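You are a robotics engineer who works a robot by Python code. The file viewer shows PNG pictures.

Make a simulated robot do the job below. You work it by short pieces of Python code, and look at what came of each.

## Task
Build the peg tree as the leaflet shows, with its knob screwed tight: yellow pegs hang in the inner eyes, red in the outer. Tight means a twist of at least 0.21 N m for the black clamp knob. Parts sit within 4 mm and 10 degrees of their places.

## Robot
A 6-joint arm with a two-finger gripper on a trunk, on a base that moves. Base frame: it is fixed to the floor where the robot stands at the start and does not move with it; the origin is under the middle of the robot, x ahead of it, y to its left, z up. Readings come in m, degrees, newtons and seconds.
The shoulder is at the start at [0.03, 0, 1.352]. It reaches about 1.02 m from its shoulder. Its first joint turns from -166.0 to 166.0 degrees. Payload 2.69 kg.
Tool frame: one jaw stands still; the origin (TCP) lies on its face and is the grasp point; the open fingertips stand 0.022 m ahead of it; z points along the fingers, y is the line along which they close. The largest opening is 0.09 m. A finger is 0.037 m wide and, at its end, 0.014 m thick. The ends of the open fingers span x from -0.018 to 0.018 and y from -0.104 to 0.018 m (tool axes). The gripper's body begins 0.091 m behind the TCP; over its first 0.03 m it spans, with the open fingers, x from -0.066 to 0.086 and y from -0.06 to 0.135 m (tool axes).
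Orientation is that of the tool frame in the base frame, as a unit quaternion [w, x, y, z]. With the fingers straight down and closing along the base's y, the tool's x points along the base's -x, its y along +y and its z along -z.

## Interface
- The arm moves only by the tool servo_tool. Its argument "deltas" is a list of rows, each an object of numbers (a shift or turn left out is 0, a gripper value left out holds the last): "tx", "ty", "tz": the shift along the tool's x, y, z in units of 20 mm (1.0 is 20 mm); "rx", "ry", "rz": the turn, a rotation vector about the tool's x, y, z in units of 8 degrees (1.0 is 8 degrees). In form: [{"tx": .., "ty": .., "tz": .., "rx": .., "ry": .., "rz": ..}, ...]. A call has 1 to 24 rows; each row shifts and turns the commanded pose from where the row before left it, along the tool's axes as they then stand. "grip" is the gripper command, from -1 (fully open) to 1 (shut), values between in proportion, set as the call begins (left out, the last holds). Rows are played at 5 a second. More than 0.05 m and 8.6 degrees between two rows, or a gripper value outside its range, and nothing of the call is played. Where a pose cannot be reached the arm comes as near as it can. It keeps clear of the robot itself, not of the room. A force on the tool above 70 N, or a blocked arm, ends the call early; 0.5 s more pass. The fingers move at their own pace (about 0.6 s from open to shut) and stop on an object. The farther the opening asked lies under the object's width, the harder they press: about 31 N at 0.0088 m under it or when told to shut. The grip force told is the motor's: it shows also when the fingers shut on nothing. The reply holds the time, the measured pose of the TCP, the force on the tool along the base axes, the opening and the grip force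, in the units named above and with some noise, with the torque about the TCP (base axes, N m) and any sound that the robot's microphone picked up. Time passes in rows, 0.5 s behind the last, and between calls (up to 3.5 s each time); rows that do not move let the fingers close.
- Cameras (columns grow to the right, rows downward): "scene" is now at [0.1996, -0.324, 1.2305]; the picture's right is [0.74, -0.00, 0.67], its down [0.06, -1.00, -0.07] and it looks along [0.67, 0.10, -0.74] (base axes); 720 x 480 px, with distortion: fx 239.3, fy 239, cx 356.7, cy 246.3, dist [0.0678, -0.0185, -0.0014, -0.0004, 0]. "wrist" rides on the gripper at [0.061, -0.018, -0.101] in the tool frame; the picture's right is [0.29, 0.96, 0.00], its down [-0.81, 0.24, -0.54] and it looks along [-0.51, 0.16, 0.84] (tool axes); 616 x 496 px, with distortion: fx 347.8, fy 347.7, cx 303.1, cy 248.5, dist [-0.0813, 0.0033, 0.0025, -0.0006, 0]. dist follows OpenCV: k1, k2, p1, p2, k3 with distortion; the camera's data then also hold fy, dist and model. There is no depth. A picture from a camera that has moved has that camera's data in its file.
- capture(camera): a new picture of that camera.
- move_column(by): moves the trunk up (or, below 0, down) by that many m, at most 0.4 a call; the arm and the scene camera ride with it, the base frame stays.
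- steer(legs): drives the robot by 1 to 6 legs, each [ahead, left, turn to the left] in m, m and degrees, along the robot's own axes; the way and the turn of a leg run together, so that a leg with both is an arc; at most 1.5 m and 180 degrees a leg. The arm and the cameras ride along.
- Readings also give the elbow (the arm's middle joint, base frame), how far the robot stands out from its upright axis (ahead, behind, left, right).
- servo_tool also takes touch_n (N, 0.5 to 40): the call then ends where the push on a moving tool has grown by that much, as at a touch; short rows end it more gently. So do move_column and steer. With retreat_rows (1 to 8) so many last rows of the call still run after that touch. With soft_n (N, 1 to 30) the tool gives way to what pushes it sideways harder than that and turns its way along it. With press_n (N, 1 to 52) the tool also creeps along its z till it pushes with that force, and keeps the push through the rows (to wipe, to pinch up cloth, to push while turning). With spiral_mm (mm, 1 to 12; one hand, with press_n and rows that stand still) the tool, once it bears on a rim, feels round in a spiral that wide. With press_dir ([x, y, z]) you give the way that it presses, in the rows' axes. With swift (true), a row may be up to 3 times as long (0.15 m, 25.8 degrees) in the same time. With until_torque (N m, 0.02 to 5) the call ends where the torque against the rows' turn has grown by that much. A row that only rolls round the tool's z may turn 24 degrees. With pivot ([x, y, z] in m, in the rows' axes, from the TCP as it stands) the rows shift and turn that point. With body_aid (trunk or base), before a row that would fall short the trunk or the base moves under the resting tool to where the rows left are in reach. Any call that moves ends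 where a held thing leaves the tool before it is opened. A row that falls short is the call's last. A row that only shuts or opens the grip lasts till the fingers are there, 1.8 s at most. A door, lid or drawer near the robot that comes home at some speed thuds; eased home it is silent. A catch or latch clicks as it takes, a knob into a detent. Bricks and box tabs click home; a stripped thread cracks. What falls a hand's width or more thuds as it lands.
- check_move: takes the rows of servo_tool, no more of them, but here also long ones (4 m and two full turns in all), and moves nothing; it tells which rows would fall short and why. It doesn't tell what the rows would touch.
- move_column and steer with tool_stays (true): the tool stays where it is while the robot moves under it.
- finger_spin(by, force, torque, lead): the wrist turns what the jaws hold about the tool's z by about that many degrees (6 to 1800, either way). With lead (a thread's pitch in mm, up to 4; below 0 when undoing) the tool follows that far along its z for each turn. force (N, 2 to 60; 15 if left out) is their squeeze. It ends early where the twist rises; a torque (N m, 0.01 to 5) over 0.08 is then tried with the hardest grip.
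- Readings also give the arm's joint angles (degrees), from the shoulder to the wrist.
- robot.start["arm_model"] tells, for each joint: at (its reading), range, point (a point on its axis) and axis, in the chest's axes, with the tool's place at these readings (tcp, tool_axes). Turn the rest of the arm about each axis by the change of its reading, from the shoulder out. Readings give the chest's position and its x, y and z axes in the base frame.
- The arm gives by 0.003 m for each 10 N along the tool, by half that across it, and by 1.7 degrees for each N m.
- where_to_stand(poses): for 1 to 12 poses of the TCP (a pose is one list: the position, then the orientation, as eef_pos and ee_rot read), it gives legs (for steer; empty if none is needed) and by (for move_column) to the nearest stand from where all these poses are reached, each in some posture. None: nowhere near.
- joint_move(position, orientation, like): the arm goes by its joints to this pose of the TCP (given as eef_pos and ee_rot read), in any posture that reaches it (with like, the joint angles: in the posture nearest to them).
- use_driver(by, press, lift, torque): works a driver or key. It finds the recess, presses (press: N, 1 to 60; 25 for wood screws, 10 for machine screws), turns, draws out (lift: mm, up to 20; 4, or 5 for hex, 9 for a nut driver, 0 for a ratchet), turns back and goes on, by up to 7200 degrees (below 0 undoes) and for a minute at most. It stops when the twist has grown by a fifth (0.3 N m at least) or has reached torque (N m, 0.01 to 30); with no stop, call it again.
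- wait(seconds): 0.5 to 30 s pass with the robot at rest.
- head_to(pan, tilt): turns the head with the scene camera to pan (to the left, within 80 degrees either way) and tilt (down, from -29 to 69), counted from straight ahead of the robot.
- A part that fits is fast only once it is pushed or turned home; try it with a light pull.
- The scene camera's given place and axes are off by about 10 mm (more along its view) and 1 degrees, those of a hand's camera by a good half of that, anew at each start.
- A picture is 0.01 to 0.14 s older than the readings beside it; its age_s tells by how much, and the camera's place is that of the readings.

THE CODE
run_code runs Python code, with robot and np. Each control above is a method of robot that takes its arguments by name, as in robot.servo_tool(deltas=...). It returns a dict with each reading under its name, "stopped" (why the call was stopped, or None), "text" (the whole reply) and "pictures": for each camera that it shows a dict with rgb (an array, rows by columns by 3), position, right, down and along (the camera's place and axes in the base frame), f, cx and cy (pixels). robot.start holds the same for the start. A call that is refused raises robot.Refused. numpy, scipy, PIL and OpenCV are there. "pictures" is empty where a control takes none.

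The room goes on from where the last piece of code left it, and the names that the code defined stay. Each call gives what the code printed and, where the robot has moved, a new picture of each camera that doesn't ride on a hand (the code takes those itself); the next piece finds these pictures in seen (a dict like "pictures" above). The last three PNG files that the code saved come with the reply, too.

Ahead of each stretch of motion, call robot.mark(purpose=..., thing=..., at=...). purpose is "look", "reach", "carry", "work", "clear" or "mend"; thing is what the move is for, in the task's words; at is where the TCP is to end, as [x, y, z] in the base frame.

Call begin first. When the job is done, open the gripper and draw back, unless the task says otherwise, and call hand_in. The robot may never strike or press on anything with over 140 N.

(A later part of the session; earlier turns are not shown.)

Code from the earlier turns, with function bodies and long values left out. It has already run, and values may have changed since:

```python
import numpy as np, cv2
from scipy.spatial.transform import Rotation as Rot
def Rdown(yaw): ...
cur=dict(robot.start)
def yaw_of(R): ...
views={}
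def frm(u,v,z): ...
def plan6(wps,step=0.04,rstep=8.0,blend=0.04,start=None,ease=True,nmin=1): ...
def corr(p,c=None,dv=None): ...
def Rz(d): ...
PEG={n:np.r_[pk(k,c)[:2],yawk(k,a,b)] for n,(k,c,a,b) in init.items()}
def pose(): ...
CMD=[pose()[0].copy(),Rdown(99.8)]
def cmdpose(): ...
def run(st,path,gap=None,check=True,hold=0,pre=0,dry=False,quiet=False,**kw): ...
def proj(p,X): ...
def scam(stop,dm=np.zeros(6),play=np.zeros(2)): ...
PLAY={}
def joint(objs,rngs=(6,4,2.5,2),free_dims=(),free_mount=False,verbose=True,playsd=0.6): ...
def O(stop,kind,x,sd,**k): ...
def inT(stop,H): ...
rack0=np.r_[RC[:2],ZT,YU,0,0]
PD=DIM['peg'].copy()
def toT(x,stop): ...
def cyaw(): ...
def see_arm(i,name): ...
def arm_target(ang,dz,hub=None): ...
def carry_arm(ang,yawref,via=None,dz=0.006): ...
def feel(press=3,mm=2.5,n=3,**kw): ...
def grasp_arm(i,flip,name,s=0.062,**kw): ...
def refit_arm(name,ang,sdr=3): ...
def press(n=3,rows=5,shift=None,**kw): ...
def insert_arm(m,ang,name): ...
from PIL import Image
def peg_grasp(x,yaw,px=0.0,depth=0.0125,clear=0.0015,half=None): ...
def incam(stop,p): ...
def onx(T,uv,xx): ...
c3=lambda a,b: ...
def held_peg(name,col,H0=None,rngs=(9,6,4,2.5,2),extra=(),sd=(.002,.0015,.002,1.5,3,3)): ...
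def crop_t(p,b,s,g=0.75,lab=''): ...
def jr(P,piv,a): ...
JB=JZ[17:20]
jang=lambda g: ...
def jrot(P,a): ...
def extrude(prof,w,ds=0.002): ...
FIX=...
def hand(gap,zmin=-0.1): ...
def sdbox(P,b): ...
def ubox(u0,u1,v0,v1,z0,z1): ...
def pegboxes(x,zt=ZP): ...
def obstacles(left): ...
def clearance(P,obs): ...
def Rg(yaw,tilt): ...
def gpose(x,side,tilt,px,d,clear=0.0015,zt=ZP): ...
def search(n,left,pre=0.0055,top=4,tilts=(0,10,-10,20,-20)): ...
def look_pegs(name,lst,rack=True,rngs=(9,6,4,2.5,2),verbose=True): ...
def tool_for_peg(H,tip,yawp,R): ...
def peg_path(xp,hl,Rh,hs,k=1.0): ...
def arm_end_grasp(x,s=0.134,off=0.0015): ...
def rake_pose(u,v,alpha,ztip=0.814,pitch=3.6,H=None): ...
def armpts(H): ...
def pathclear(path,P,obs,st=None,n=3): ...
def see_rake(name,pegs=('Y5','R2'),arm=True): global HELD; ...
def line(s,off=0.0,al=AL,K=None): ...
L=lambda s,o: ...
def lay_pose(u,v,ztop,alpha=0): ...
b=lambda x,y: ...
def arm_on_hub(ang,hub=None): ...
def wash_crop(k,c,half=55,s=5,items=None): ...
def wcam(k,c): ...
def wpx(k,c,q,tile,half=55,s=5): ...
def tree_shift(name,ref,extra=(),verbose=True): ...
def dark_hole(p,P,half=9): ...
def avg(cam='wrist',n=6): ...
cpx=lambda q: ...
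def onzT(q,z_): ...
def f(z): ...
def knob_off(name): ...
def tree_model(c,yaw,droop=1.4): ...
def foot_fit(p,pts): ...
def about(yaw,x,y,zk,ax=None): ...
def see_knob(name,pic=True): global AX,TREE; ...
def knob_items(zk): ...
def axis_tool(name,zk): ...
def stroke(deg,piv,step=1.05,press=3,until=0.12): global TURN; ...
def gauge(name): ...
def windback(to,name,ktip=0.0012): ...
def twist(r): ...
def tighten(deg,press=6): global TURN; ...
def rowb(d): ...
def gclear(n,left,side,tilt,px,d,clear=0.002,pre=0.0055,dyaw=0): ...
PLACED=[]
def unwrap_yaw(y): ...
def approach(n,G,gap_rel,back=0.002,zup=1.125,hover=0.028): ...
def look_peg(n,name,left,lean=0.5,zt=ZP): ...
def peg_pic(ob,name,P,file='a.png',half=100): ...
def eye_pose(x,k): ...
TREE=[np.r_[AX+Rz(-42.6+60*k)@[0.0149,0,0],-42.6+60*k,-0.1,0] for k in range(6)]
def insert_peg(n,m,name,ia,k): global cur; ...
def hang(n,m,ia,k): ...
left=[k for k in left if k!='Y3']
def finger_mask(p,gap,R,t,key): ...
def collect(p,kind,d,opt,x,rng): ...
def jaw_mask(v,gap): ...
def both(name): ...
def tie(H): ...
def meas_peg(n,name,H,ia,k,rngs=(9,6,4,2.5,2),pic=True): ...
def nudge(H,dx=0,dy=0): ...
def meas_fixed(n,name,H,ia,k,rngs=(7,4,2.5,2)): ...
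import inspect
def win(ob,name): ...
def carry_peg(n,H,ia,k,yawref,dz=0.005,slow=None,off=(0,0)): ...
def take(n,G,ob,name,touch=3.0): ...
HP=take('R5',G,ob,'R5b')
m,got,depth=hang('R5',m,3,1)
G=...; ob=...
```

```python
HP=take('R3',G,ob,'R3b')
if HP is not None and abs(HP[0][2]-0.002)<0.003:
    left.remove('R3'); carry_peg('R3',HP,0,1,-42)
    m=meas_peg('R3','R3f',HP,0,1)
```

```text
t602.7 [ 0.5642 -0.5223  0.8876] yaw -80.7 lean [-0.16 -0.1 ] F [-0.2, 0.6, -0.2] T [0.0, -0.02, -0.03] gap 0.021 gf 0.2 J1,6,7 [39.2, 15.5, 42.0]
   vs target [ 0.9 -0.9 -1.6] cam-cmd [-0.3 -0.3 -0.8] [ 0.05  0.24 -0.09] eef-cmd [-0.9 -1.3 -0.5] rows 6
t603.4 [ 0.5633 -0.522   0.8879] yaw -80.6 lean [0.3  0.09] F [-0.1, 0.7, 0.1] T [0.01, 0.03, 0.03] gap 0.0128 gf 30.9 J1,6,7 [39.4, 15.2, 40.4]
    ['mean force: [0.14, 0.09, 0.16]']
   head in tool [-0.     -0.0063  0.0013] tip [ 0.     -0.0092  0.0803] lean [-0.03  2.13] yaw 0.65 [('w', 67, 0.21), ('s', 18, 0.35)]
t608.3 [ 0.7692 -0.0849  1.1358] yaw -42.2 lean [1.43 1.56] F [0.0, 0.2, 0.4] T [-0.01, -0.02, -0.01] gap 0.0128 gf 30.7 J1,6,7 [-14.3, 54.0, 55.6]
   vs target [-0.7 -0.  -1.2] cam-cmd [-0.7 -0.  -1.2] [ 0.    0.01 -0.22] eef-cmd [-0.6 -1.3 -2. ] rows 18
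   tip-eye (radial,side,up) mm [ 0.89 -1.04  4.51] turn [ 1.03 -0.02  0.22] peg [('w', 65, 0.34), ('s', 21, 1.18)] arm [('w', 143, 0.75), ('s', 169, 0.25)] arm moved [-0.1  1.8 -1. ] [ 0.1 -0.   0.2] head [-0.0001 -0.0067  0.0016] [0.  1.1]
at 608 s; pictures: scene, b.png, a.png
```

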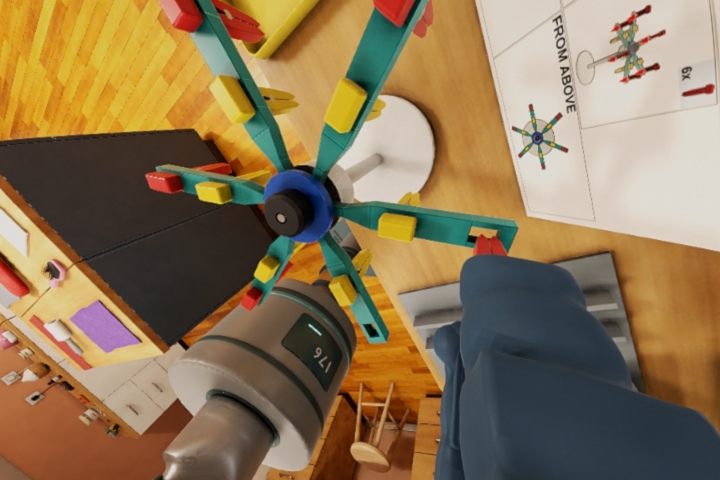

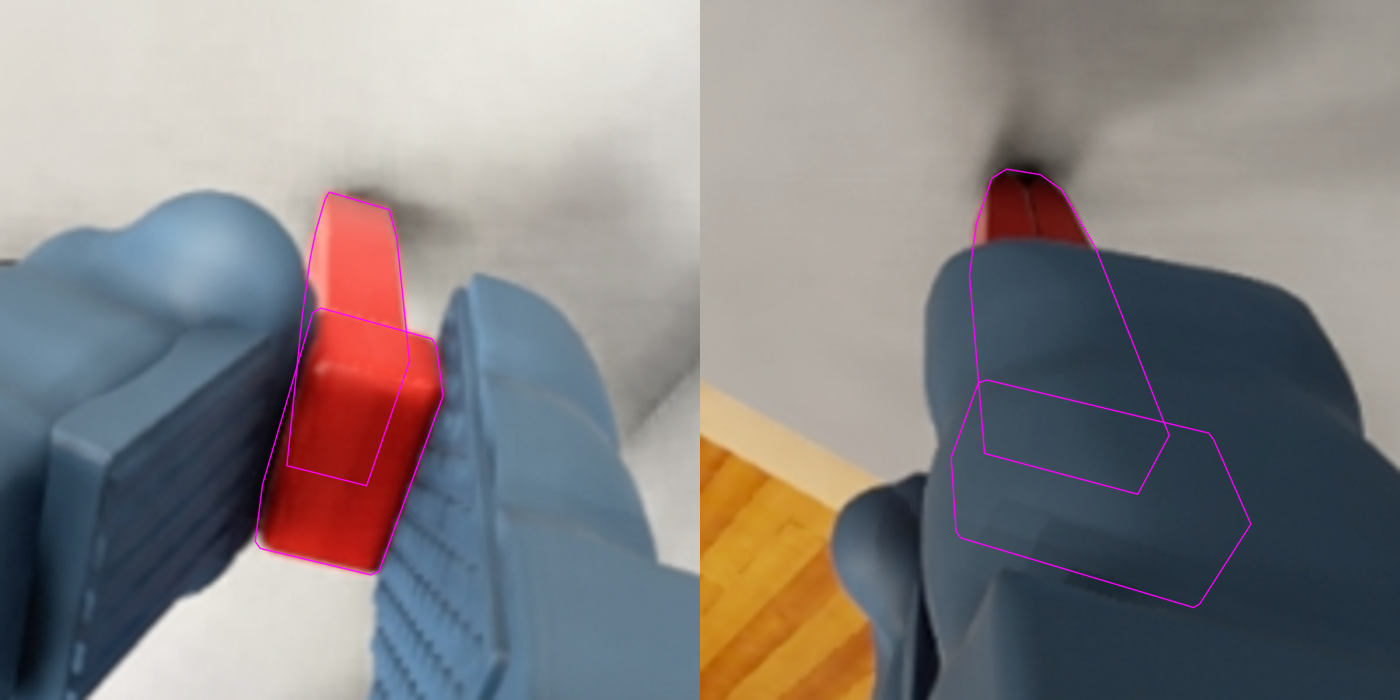

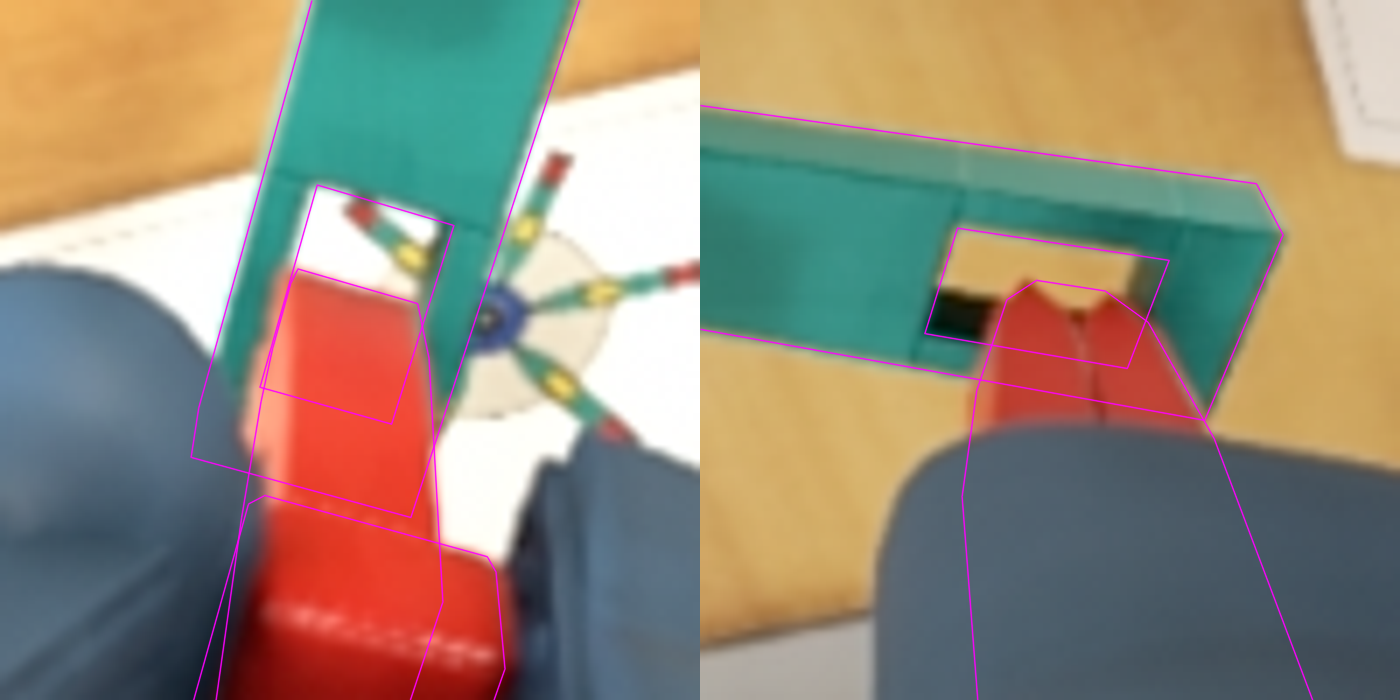

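```python
m,got,depth=hang('R3',m,0,1)
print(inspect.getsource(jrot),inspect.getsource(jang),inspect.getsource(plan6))
for g in (0.0232,0.026,0.028,0.030):
    print(g, jrot(np.array([[0,*JB[:2]]]),jang(g))[0], hand(g,-0.03)[len(FIX[FIX[:,2]>-0.03]):,2].max())
```

```text
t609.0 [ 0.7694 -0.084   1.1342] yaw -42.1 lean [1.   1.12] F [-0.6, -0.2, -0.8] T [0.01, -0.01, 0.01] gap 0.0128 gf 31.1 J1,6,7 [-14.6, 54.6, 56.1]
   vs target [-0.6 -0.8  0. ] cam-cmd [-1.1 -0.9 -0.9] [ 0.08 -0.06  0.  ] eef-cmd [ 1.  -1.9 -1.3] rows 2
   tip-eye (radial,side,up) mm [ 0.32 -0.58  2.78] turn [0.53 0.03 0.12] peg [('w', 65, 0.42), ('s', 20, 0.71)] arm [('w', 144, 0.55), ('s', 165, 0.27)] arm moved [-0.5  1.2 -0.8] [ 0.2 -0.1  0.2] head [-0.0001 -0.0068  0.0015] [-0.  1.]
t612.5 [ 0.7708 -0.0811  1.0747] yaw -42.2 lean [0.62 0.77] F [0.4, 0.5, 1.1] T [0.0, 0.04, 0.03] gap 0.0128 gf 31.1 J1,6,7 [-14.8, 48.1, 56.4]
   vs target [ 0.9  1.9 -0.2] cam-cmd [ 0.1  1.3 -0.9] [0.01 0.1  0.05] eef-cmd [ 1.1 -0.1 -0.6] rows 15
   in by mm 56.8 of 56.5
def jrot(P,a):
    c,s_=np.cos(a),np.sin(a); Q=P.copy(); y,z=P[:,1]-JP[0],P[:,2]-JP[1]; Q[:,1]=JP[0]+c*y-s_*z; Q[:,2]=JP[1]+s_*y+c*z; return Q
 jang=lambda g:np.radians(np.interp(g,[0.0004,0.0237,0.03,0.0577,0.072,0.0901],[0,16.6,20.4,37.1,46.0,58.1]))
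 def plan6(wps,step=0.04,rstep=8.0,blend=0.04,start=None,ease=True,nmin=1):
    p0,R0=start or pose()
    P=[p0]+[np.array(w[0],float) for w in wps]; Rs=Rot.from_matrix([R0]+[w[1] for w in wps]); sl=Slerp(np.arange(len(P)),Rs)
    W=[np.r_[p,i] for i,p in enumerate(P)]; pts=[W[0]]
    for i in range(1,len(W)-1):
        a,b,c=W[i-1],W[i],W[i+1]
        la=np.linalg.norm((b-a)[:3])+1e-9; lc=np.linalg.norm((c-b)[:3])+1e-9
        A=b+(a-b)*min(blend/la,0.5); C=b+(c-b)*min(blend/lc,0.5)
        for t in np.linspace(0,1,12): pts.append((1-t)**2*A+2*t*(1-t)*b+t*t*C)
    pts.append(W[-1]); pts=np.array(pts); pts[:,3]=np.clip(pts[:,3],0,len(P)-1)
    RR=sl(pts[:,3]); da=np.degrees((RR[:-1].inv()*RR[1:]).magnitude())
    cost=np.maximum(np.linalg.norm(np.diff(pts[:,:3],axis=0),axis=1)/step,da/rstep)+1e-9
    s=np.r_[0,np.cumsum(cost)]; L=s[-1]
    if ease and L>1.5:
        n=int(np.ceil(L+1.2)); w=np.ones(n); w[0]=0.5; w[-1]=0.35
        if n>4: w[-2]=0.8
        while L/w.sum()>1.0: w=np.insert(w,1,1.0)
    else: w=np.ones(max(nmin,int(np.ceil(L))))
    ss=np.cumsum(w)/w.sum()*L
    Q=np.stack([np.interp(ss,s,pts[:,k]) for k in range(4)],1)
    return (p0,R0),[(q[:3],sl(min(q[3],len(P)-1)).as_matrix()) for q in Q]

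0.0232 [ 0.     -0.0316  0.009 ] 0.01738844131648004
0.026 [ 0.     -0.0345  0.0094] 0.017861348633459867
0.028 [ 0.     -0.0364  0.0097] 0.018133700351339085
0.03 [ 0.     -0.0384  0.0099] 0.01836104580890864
at 613 s; pictures: scene, a.png
```

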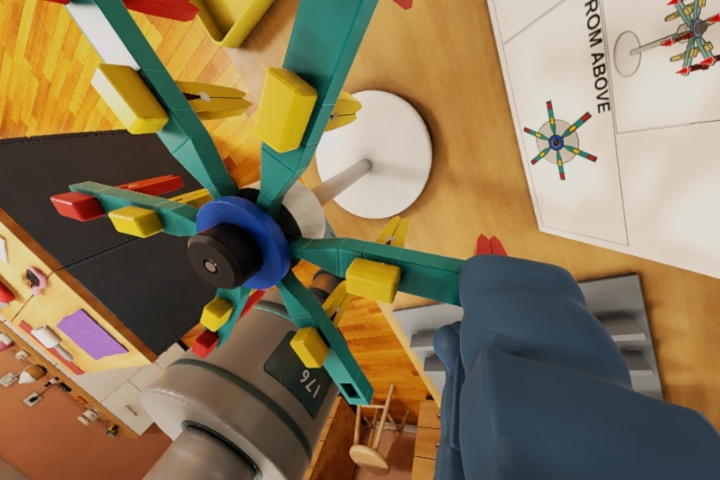

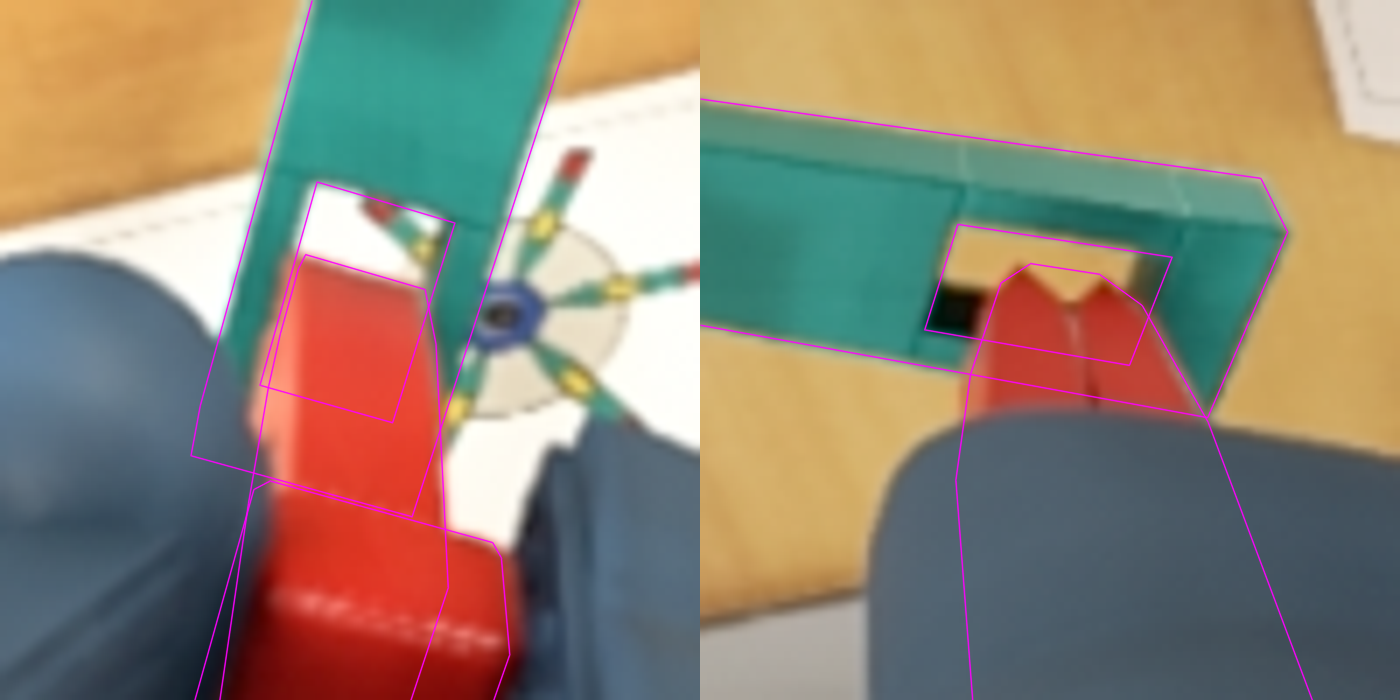

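```python
PLACED.append(('R3',0,1))
P6=frm(0.0276,0.06,0.8908); PEG['R6']=np.array([P6[0],P6[1],79.7]); TH=5.0
def r6pose(c,yaw,zplate,clear=0.0018,th=TH):
    R=Rdown(yaw-90)@Rot.from_euler('x',-th,degrees=True).as_matrix(); u=Rz(yaw)[:,0]
    tipw=np.r_[c[:2],zplate]+u*(PD[0]+clear)
    return tipw-R@np.array([0,0.0005,0.022]),R
t,R=r6pose(P6,79.7,0.8775); print(t,R)
Hh=hand(0.0285,-0.03)@R.T+t; nf=len(FIX[FIX[:,2]>-0.03]); print('lowest fixed, moving',Hh[:nf,2].min(),Hh[nf:,2].min())
t0,R0=cmdpose(); y0=cyaw(); a=t0+R0[:,1]*0.002; hv=t+[0,0,0.0205]; zup=1.125
wps=[((a[0],a[1],t0[2]+0.004),Rdown(y0)),((a[0],a[1],zup),Rdown(y0)),((0.5*(a[0]+hv[0]),-0.26,zup-0.012),Rdown(-25)),((hv[0],hv[1],hv[2]+0.06),R),(hv,R)]
st,path=plan6(wps,0.04,8,0.02,start=cmdpose()); path=[(a+[0,0,0.001],R0)]+path
k=next(i for i,(p,_) in enumerate(path) if p[2]>zup-0.025)+1
robot.mark(purpose='clear',thing='red peg',at=[float(a[0]),float(a[1]),zup]); run(st,path[:k],gap=0.0206,pre=1)
robot.mark(purpose='reach',thing='red peg',at=[float(v) for v in t]); run(path[k-1],path[k:],gap=0.0292)
ob=look_peg('R6','R6a',['R6'],lean=1.5,zt=0.8908); peg_pic(ob,'R6a',ob[0]['fit'][:3],'a.png',100)
```

```text
[ 0.7542 -0.5766  0.8994] [[-0.9839  0.1781  0.0156]
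 [ 0.1788  0.9801  0.0858]
 [ 0.      0.0872 -0.9962]]
lowest fixed, moving 0.8775 0.8780263237557865
t614.3 [ 0.7723 -0.0983  1.1237] yaw -40.9 lean [-0.08  0.06] F [0.2, 0.6, 0.6] T [0.0, 0.0, -0.03] gap 0.0207 gf 0.0 J1,6,7 [-13.5, 54.9, 54.2]
   vs target [ 1.1 -0.5 -0. ] cam-cmd [ 1.1 -0.5 -0. ] [ 0.06  0.08 -0.29] eef-cmd [ 1.9 -1.3 -0.6] rows 4
t618.4 [ 0.7549 -0.578   0.9224] yaw -10.3 lean [0.91 4.92] F [0.9, -0.2, 0.1] T [-0.03, 0.02, 0.02] gap 0.0288 gf 0.1 J1,6,7 [34.0, 45.5, -28.4]
   vs target [ 0.7 -1.4  2.5] cam-cmd [ 0.9 -1.3  2.6] [ 0.   -0.03  0.01] eef-cmd [ 2.1 -1.1  2.7] rows 15
   R6 [0.0267 0.0602 0.891 ] [80.1  0.8 -0.4] tool [ 0.0008 -0.0133  0.0303] [('w', 52, 0.24)]
   rack [-0.0004 -0.0005  0.8775] [79.7 -0.   0. ] tool [ 0.0614 -0.0417  0.0414] [('w', 238, 0.61), ('s', 488, 0.2)]
at 618 s; pictures: scene, a.png
```

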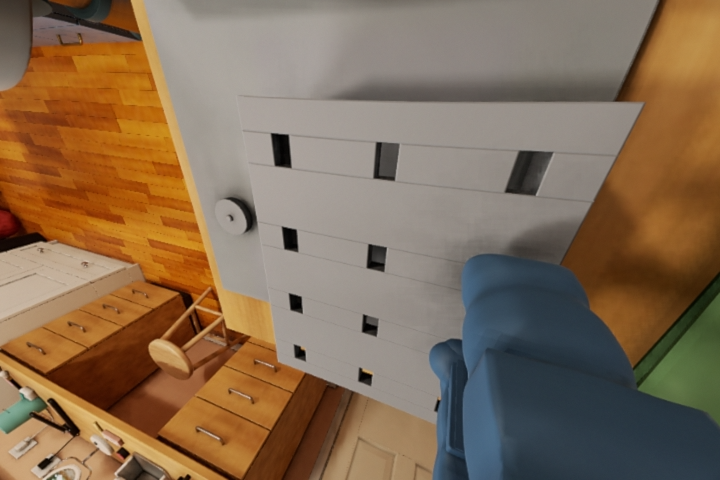

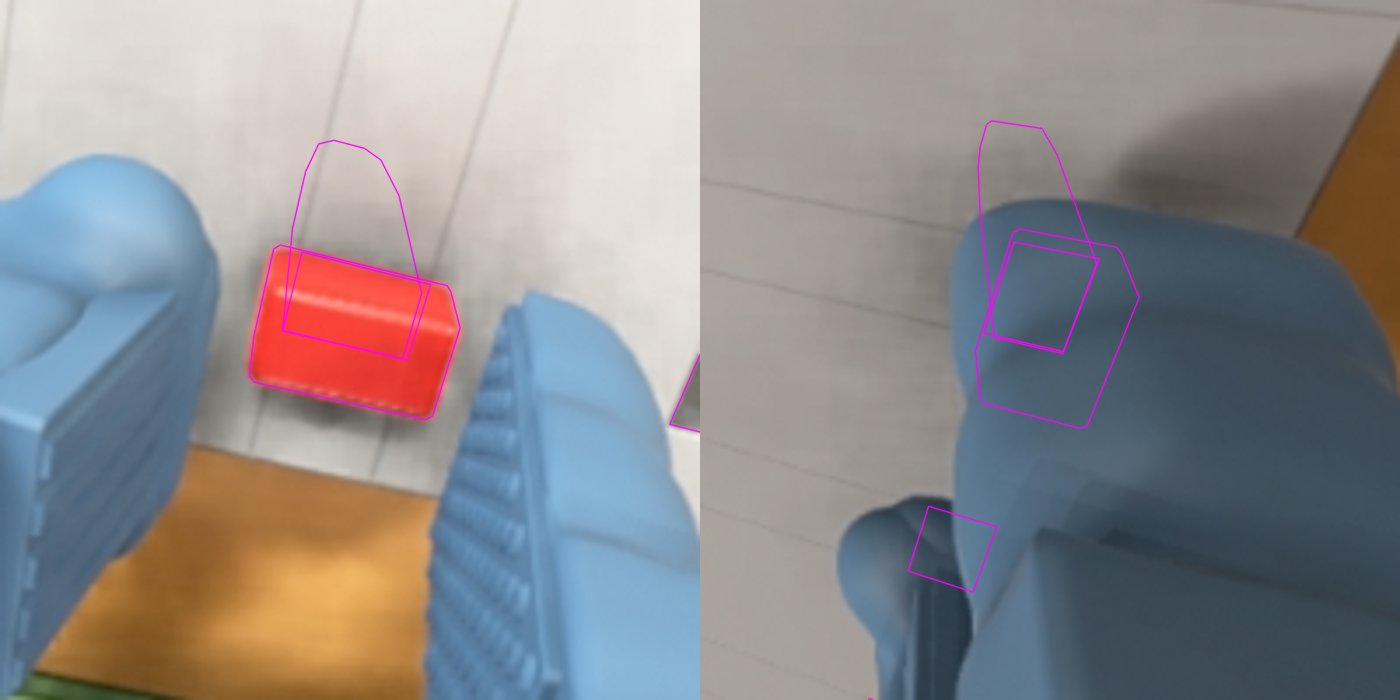

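```python
xp=ob[0]['fit']; t,R=r6pose(xp[:3],79.8,ob[1]['fit'][2]); t1,R1=pose(); print((t-t1)*1000)
Rn=CMD[1].copy(); h=t1[2]-t[2]
r=run((t1,Rn),[(t+[0,0,q],Rn) for q in (h-0.004,0.014,0.009,0.005,0.003,0.0018,0.0008,0.0,-0.0007)],touch_n=2.0)
ob=look_peg('R6','R6b',['R6'],lean=1.5,zt=0.8908); peg_pic(ob,'R6b',ob[0]['fit'][:3],'a.png',100)
def r6state(ob):
    t1,R1=pose(); Hh=hand(cur['finger_gap'],-0.03)@R1.T+t1; zp=ob[1]['fit'][2]; bar=t1+R1@jrot(np.array([[0,*JB[:2]]]),jang(0.0232))[0]
    print('over plate: fixed %.1f moving %.1f; bar under head top %.1f'%((Hh[:nf,2].min()-zp)*1000,(Hh[nf:,2].min()-zp)*1000,(zp+0.0133-bar[2])*1000))
r6state(ob)
```

```text
[ -0.7525   0.512  -23.0335]
t620.6 [ 0.7566 -0.5759  0.8999] yaw -10.4 lean [0.93 5.04] F [-1.0, 0.2, -0.9] T [0.0, -0.05, -0.01] gap 0.0288 gf 0.1 J1,6,7 [33.9, 43.9, -28.6]
    ["stopped in row 8: the force on the tool changed by as much as was asked; the commanded pose now lies on the row's line, as far along as the tool got"]
   vs target [2.4 1.6 1.3] cam-cmd [3.1 0.6 0. ] [ 0.12 -0.05 -0.01] eef-cmd [ 0.6 -0.9 -0.5] rows 9
   R6 [0.0279 0.0619 0.8908] [79.5  0.2 -0.4] tool [ 0.0003 -0.0126  0.0081] [('w', 59, 0.2)]
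   rack [0.0009 0.0011 0.8772] [79.7 -0.1 -0.1] tool [ 0.061  -0.0409  0.0192] [('w', 188, 0.55), ('s', 486, 0.24)]
over plate: fixed 0.9 moving 1.3; bar under head top 2.3
at 621 s; pictures: scene, a.png
```

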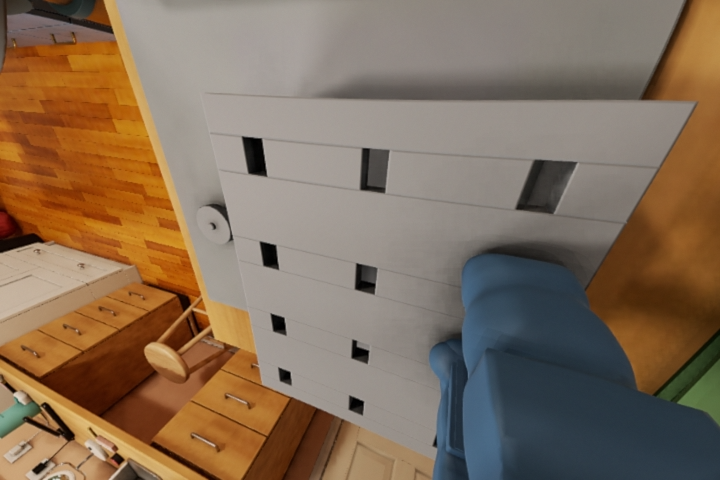

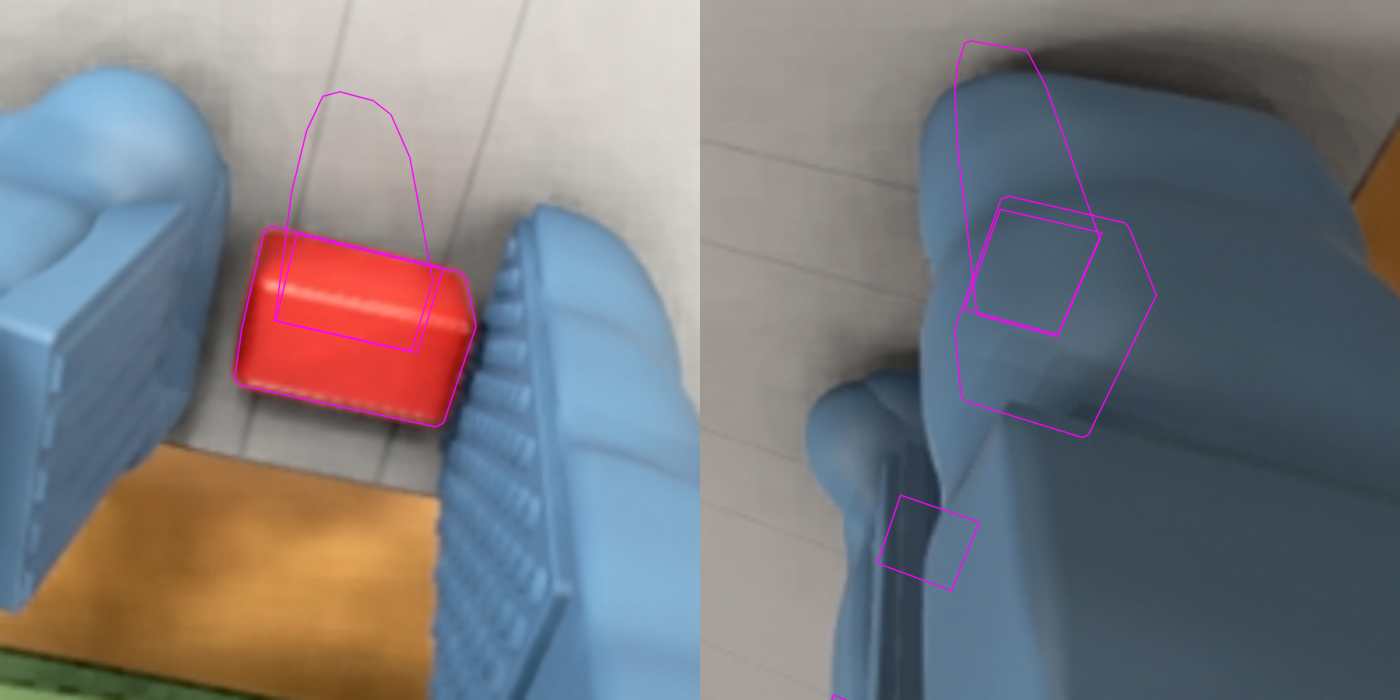

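```python
t1,R1=pose(); Rn=CMD[1].copy(); u=Rz(79.7)[:,0]
r=run((t1,Rn),[(t1-u*0.0012+[0,0,-0.0002],Rn)],gap=0.0175,hold=3)
ob=look_peg('R6','R6c',['R6'],lean=4,zt=0.8915); peg_pic(ob,'R6c',ob[0]['fit'][:3],'a.png',100); r6state(ob)
```

```text
t621.7 [ 0.7541 -0.5792  0.8986] yaw -10.4 lean [0.83 5.08] F [0.4, 0.3, 2.5] T [0.0, -0.01, 0.03] gap 0.0235 gf 18.2 J1,6,7 [34.1, 44.1, -28.8]
    ['mean force: [-0.02, 0.57, 1.14]']
   vs target [-2.3 -2.1 -1.1] cam-cmd [ 0.  -1.6 -1.1] [ 0.14  0.08 -0.1 ] eef-cmd [-0.7 -1.1 -1. ] rows 4
   R6 [0.0254 0.0591 0.891 ] [79.7  0.6 -1.5] tool [ 0.0012 -0.0112  0.0066] [('w', 42, 0.19)]
   rack [-0.0011 -0.0002  0.8762] [79.6  0.1 -0. ] tool [ 0.0604 -0.0394  0.019 ] [('w', 187, 0.64), ('s', 487, 0.25)]
over plate: fixed 0.5 moving 2.0; bar under head top 2.7
at 622 s; pictures: scene, a.png
```

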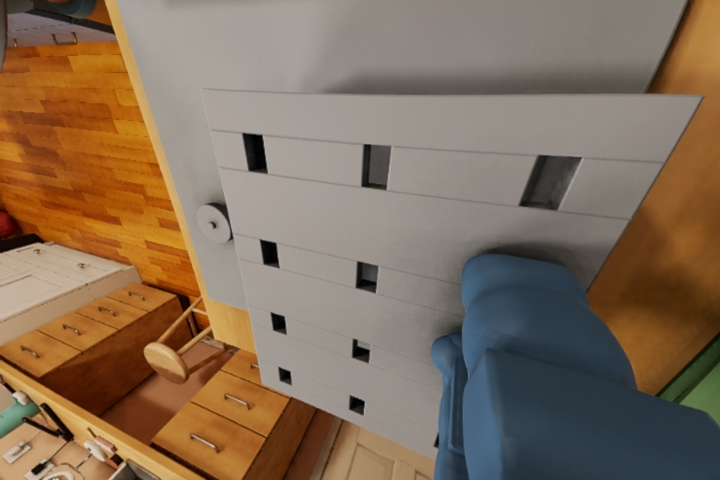

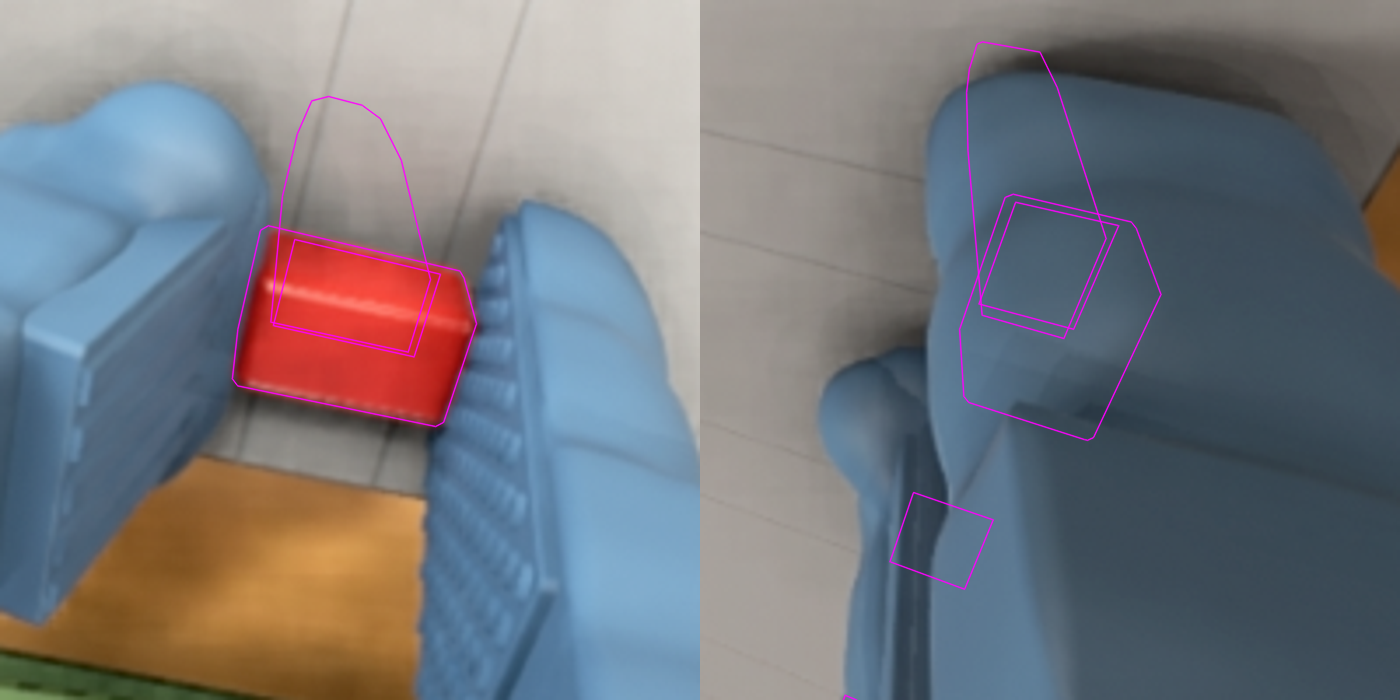

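```python
E=eye_pose(TREE[5],1); robot.mark(purpose='carry',thing='red peg',at=[float(E[0]+0.003),float(E[1]+0.012),1.072])
t1,R1=pose(); Rn=CMD[1].copy()
r=run((t1,Rn),[(t1+[0,0,q],Rn) for q in (0.002,0.006,0.011,0.016,0.021,0.026,0.031,0.036,0.041)],touch_n=6.0)
H0=(np.array([0.0005,-0.0112,0.0075]),R1.T@Rz(79.7))
both('R6d'); o=[O('R6d','peg',inT('R6d',tie(H0)),(.002,.001,.002,1.5,3,3),opt='r',name='R6'),O('R6d','rack',rack0,[.004,.004,.004,1,0.4,0.4],name='rack')]
joint(o,rngs=(8,5,3,2),verbose=False); print(toT(o[0]['fit'],'R6d'),o[0]['fit'],o[0]['q']); peg_pic(o,'R6d',o[0]['fit'][:3]-[0,0,0.02],'a.png',100)
```

```text
t623.9 [ 0.7543 -0.5772  0.9406] yaw -10.4 lean [0.84 5.05] F [-1.3, 0.4, -0.2] T [0.0, -0.02, 0.01] gap 0.0235 gf 18.6 J1,6,7 [34.0, 47.2, -28.2]
   vs target [0.2 1.9 1. ] cam-cmd [0.2 0.7 0.2] [ 0.09  0.05 -0.02] eef-cmd [ 1.4 -0.5 -0.1] rows 9
(array([ 0.0004, -0.011 ,  0.0081]), array([[-0.0099,  1.    , -0.0006],
       [ 0.9955,  0.0099,  0.0942],
       [ 0.0942,  0.0004, -0.9956]])) [ 0.752  -0.5873  0.9316 79.0589  0.2764  0.1179] [('w', 67, 0.2)]
at 624 s; pictures: scene, a.png
```

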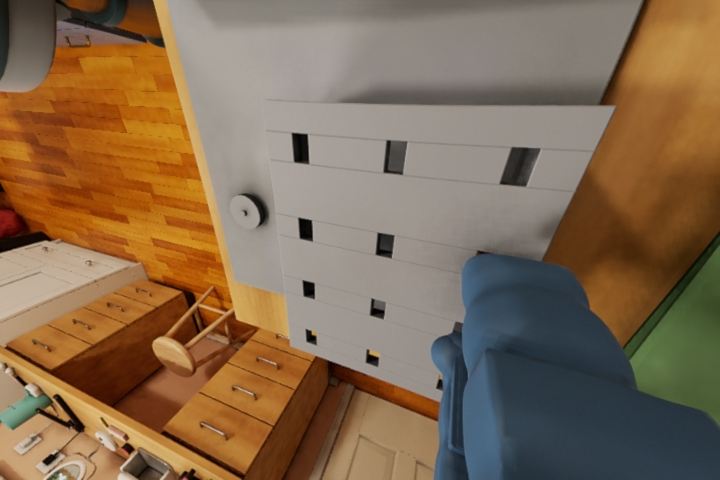

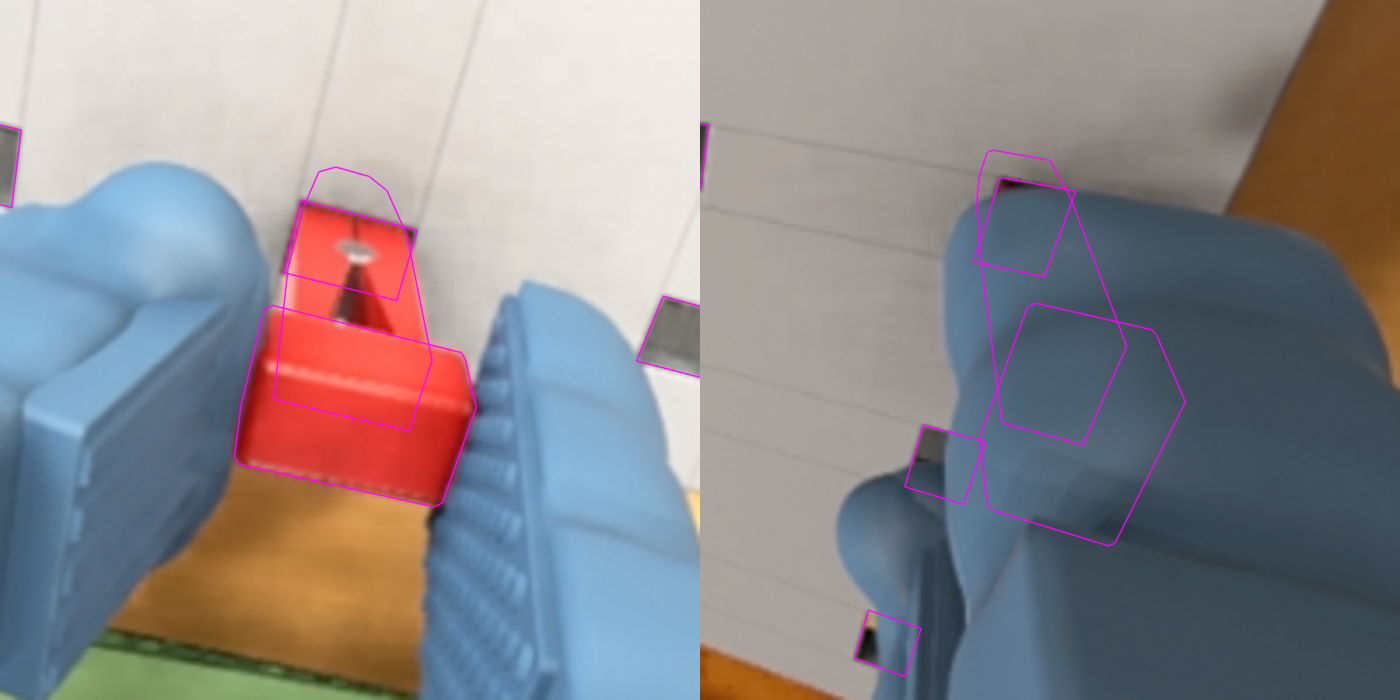

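```python
HP=toT(o[0]['fit'],'R6d'); x=TREE[5]
Rt=min([Rz(x[3]+f_)@HP[1].T for f_ in (0,180)],key=lambda R_:Rot.from_matrix(R_@CMD[1].T).magnitude())
tipT=HP[0]+HP[1]@[0,0,-PD[3]]; tp=E+[0,0,0.005]-Rt@tipT; print(tp,yaw_of(Rt))
t0,R0=cmdpose(); zt=tp[2]+0.026
first=[(t0+[0,0,q],R0) for q in (0.004,0.012,0.022,0.034)]; a=first[-1][0]
wps=[((a[0],a[1],1.02),R0),((0.4*a[0]+0.6*tp[0],-0.23,zt),Rt),((tp[0],tp[1],zt),Rt),(tp,Rt)]
st,path=plan6(wps,0.03,8,0.025,start=first[-1])
run((t0,R0),first+path)
m=meas_peg('R6','R6f',HP,5,1)
```

```text
[ 0.6404 -0.1196  1.1445] -12.034203396058693
t630.7 [ 0.6386 -0.1195  1.1432] yaw -12.0 lean [1.31 5.19] F [-0.1, 0.5, -0.2] T [-0.02, -0.02, 0.02] gap 0.0235 gf 18.3 J1,6,7 [-12.3, 45.1, 19.7]
   vs target [-1.8  0.1 -1.2] cam-cmd [-1.8  0.1 -1.2] [-0.08 -0.15 -0.  ] eef-cmd [-1.7 -1.2 -1.8] rows 25
   tip-eye (radial,side,up) mm [ 1.34 -0.94  4.27] turn [0.17 0.12 0.67] peg [('w', 79, 0.29), ('s', 13, 0.25)] arm [('w', 150, 0.31), ('s', 191, 0.27)] arm moved [-0.1  1.2 -0.3] [-0.1  0.1  0.1] head [ 0.0004 -0.0111  0.0081] [-0.   5.2]
at 631 s; pictures: scene, a.png
```

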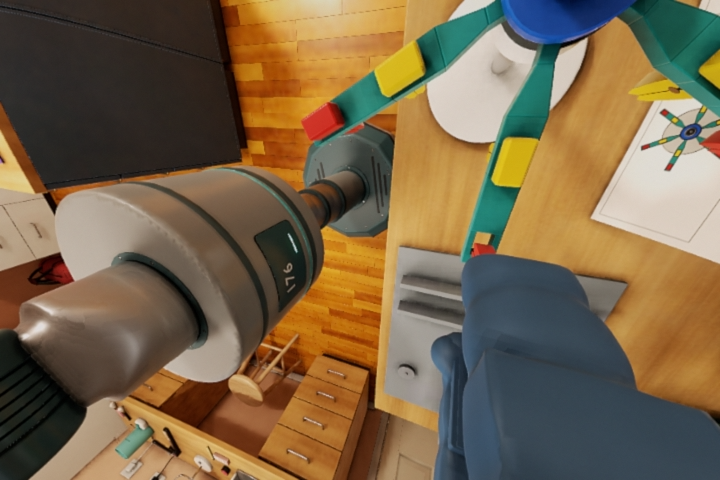

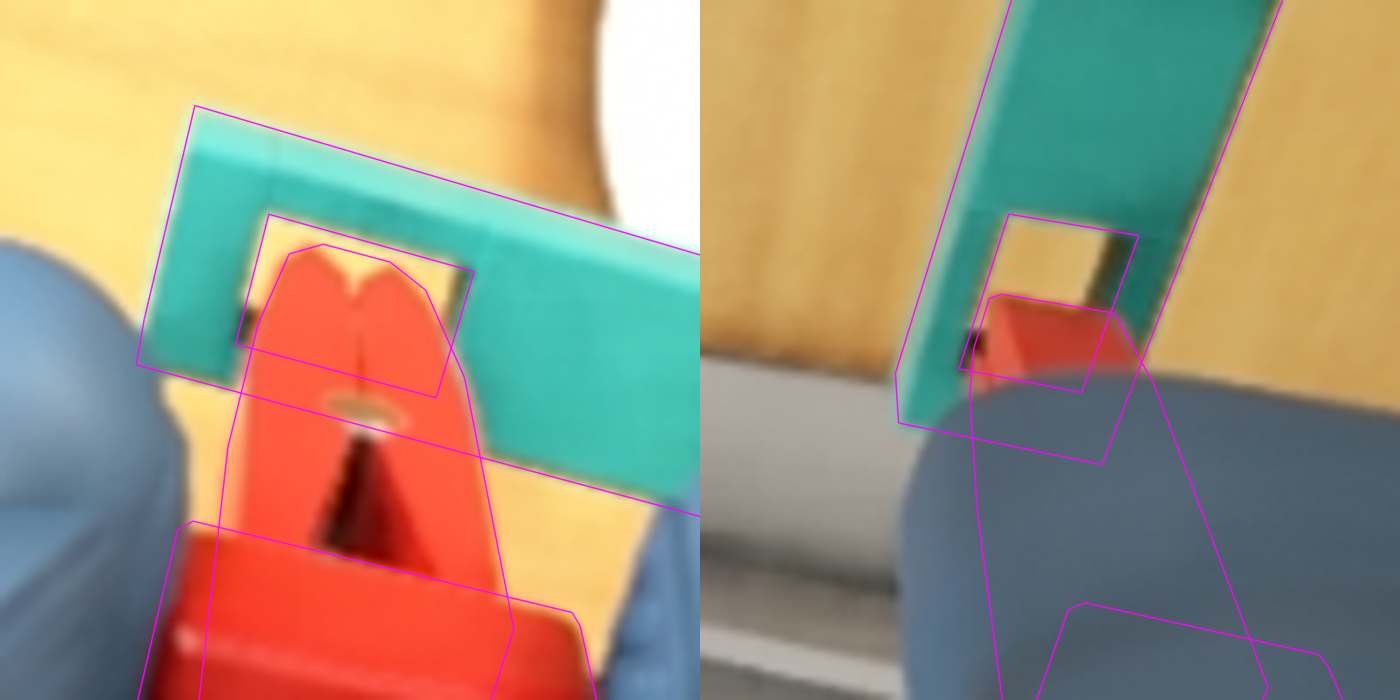

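```python
P=peg_path(m['xp'],m['E']+m['Ra']@(m['d']*[0.3,0.3,0]),m['Ra'],[0.0025],0.7)
run((pose()[0],CMD[1].copy()),P,hold=1)
m=meas_peg('R6','R6g',m['H'],5,1,rngs=(6,4,2.5,2))
if abs(m['d'][1])<0.0009 and abs(m['d'][0])<0.002:
    got,depth=insert_peg('R6',m,'R6h',5,1)
```

```text
t631.5 [ 0.6396 -0.1196  1.1415] yaw -12.2 lean [1.36 4.92] F [0.0, -0.1, -0.2] T [-0.01, -0.03, 0.04] gap 0.0235 gf 18.4 J1,6,7 [-12.4, 44.9, 19.8]
   vs target [-0.1 -0.9  0.1] cam-cmd [-1.5 -0.9 -0.9] [-0.28 -0.31  0.35] eef-cmd [-0.3 -0.6 -1. ] rows 2
   tip-eye (radial,side,up) mm [-0.26  0.37  2.98] turn [ 0.22 -0.14  0.55] peg [('w', 79, 0.35), ('s', 13, 0.23)] arm [('w', 151, 0.25), ('s', 186, 0.25)] arm moved [-0.7 -0.6 -0.7] [-0.1  0.1  0.1] head [ 0.0003 -0.0111  0.0081] [-0.1  5.2]
t635.3 [ 0.6402 -0.1181  1.075 ] yaw -12.5 lean [1.3  4.94] F [-0.7, -1.5, 0.4] T [-0.04, 0.02, -0.04] gap 0.0235 gf 18.5 J1,6,7 [-12.5, 35.1, 18.6]
   vs target [ 0.8  1.9 -0.4] cam-cmd [-0.3  1.2 -1.1] [-0.34 -0.29  0.3 ] eef-cmd [ 0.  -0.1 -1.4] rows 15
   in by mm 63.5 of 63.1
at 635 s; pictures: scene, a.png
```

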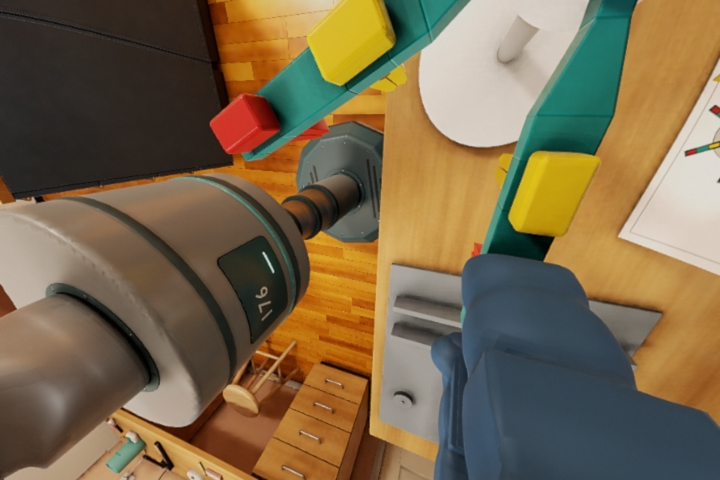

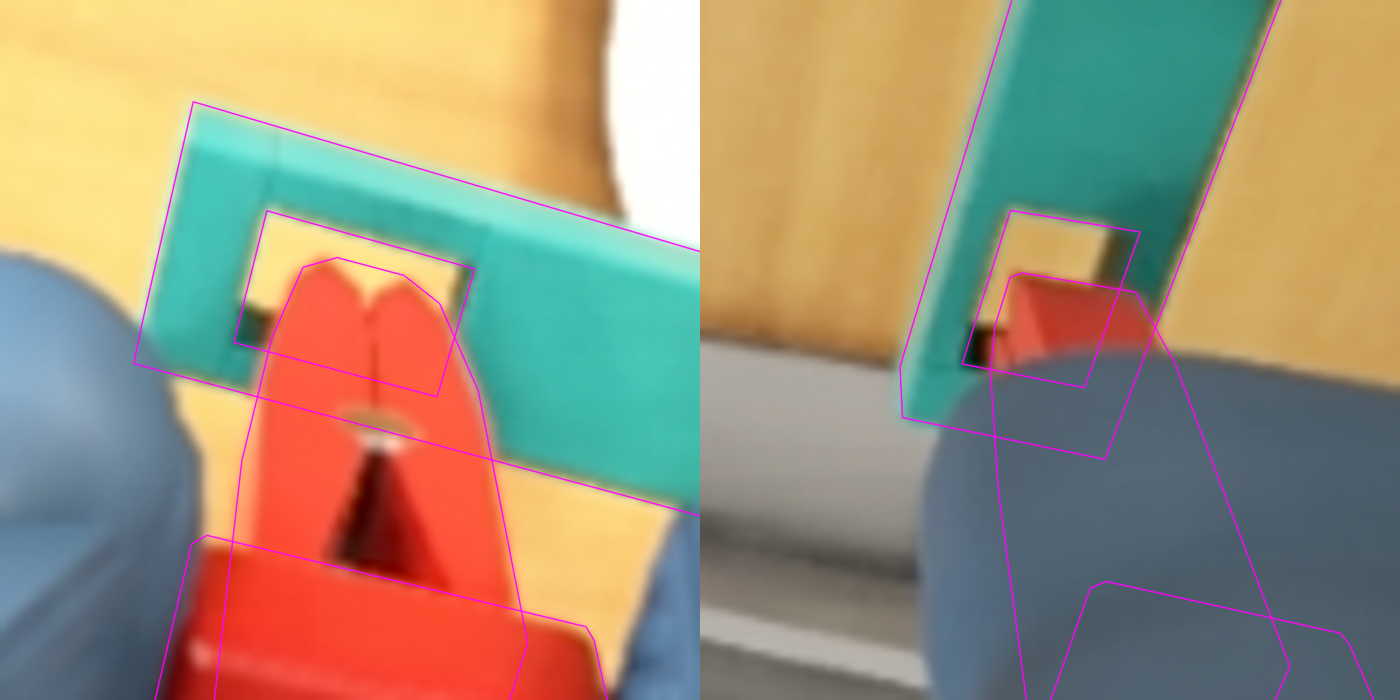

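```python
both('R6h'); t1,R1=pose()
pts=np.array([eye_pose(TREE[i],k)+[0,0,0.013] for k in (0,1) for i in range(6)])
cams={'w':corr(views['R6h']),'s':scam('R6h',play=PLAY['last'])}
for cand,yw in [((0.50,-0.10,1.22),-12),((0.52,-0.16,1.22),-12),((0.55,-0.2,1.22),-12),((0.55,-0.22,1.25),-12),((0.5,-0.05,1.25),-12),((0.6,-0.22,1.22),-12)]:
    Rc=Rdown(yw); q=((pts-np.array(cand))@Rc)@R1.T+t1
    print(cand)
    for c,p in cams.items(): print('  ',c,[tuple(int(v) for v in uv) for uv in proj(p,q)])
```

```text
(0.5, -0.1, 1.22)
   w [(327, 344), (393, 358), (456, 323), (458, 262), (380, 240), (313, 288), (291, 366), (396, 386), (497, 333), (510, 229), (373, 184), (258, 275)]
   s [(1065, 47), (1595, -368), (1385, -597), (793, -196), (680, 37), (777, 129), (1151, 123), (3012, -1003), (2511, -1903), (694, -284), (557, 93), (714, 214)]
(0.52, -0.16, 1.22)
   w [(385, 334), (449, 348), (515, 312), (525, 249), (452, 226), (378, 276), (346, 357), (448, 378), (554, 322), (579, 215), (452, 168), (324, 262)]
   s [(1158, -152), (2072, -1012), (1778, -1417), (819, -474), (658, -93), (764, 17), (1263, -53), (7271, -4406), (8005, -10231), (695, -593), (537, -20), (712, 122)]
(0.55, -0.2, 1.22)
   w [(429, 315), (492, 331), (562, 292), (577, 225), (507, 199), (427, 252), (386, 340), (488, 362), (598, 303), (632, 189), (512, 136), (373, 237)]
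   s [(1125, -301), (2202, -1561), (1846, -2118), (749, -667), (593, -176), (719, -68), (1241, -190), (17581, -14811), (77924, -140999), (609, -804), (482, -98), (668, 53)]
(0.55, -0.22, 1.25)
   w [(438, 297), (497, 313), (561, 275), (575, 212), (511, 187), (437, 237), (398, 322), (493, 344), (596, 286), (625, 179), (515, 130), (388, 222)]
   s [(1015, -295), (1643, -1146), (1375, -1488), (698, -597), (578, -186), (689, -91), (1114, -202), (4087, -3347), (3467, -5750), (582, -707), (481, -117), (650, 20)]
(0.5, -0.05, 1.25)
   w [(283, 321), (347, 336), (403, 301), (399, 241), (322, 220), (264, 266), (251, 343), (353, 365), (445, 312), (446, 209), (311, 166), (212, 253)]
   s [(870, 154), (1084, -31), (957, -146), (700, -19), (623, 129), (707, 195), (931, 206), (1470, -166), (1197, -443), (630, -80), (533, 162), (658, 255)]
(0.6, -0.22, 1.22)
   w [(463, 278), (529, 297), (603, 253), (623, 176), (552, 144), (466, 205), (416, 307), (522, 333), (639, 266), (678, 138), (561, 72), (409, 186)]
   s [(896, -287), (1475, -1230), (1161, -1622), (552, -607), (483, -191), (612, -98), (1003, -189), (4449, -4377), (3671, -8481), (425, -725), (389, -106), (565, 37)]
at 635 s; pictures: none, as the robot has not moved
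```

```python
PLACED.append(('R6',5,1))
t0,R0=cmdpose(); a=t0+Rz(77.4)[:,0]*0.002; end=np.array([0.49,-0.05,1.24])
robot.mark(purpose='clear',thing='peg tree',at=[float(v) for v in end])
wps=[((a[0],a[1],t0[2]+0.012),R0),((a[0],a[1],1.15),R0),(end,Rdown(-12))]
st,path=plan6(wps,0.035,8,0.03,start=cmdpose()); path=[(a+[0,0,0.002],R0)]+path
k=next(i for i,(p,_) in enumerate(path) if p[2]>1.11)+1
run(st,path[:k],gap=0.030,pre=2); both('rel')
run(path[k-1],path[k:],gap=0.09)
both('fin')
Image.fromarray(views['fin']['rgb']).resize((1232,992),Image.LANCZOS).save('a.png')
Image.fromarray(views['rel']['rgb']).resize((1232,992),Image.LANCZOS).save('b.png')
```

```text
t637.2 [ 0.6392 -0.1166  1.1259] yaw -12.7 lean [1.15 4.99] F [-1.2, -0.4, -0.5] T [0.02, 0.01, -0.01] gap 0.0297 gf 0.1 J1,6,7 [-12.8, 42.8, 20.4]
   vs target [-1.5  0.4 -0.1] cam-cmd [-1.5  0.4 -0.1] [-0.24 -0.08  0.1 ] eef-cmd [-0.4  1.1 -0.2] rows 5
t639.1 [ 0.4907 -0.048   1.2403] yaw -11.9 lean [0.13 0.18] F [0.1, 0.1, 0.3] T [-0.01, 0.0, 0.04] gap 0.0901 gf 0.1 J1,6,7 [-33.4, 60.9, 45.1]
   vs target [0.7 2.  0.3] cam-cmd [1.1 1.8 0.4] [ 0.21 -0.12  0.1 ] eef-cmd [ 0.9 -0.4  0.6] rows 7
at 639 s; pictures: scene, a.png, b.png
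```

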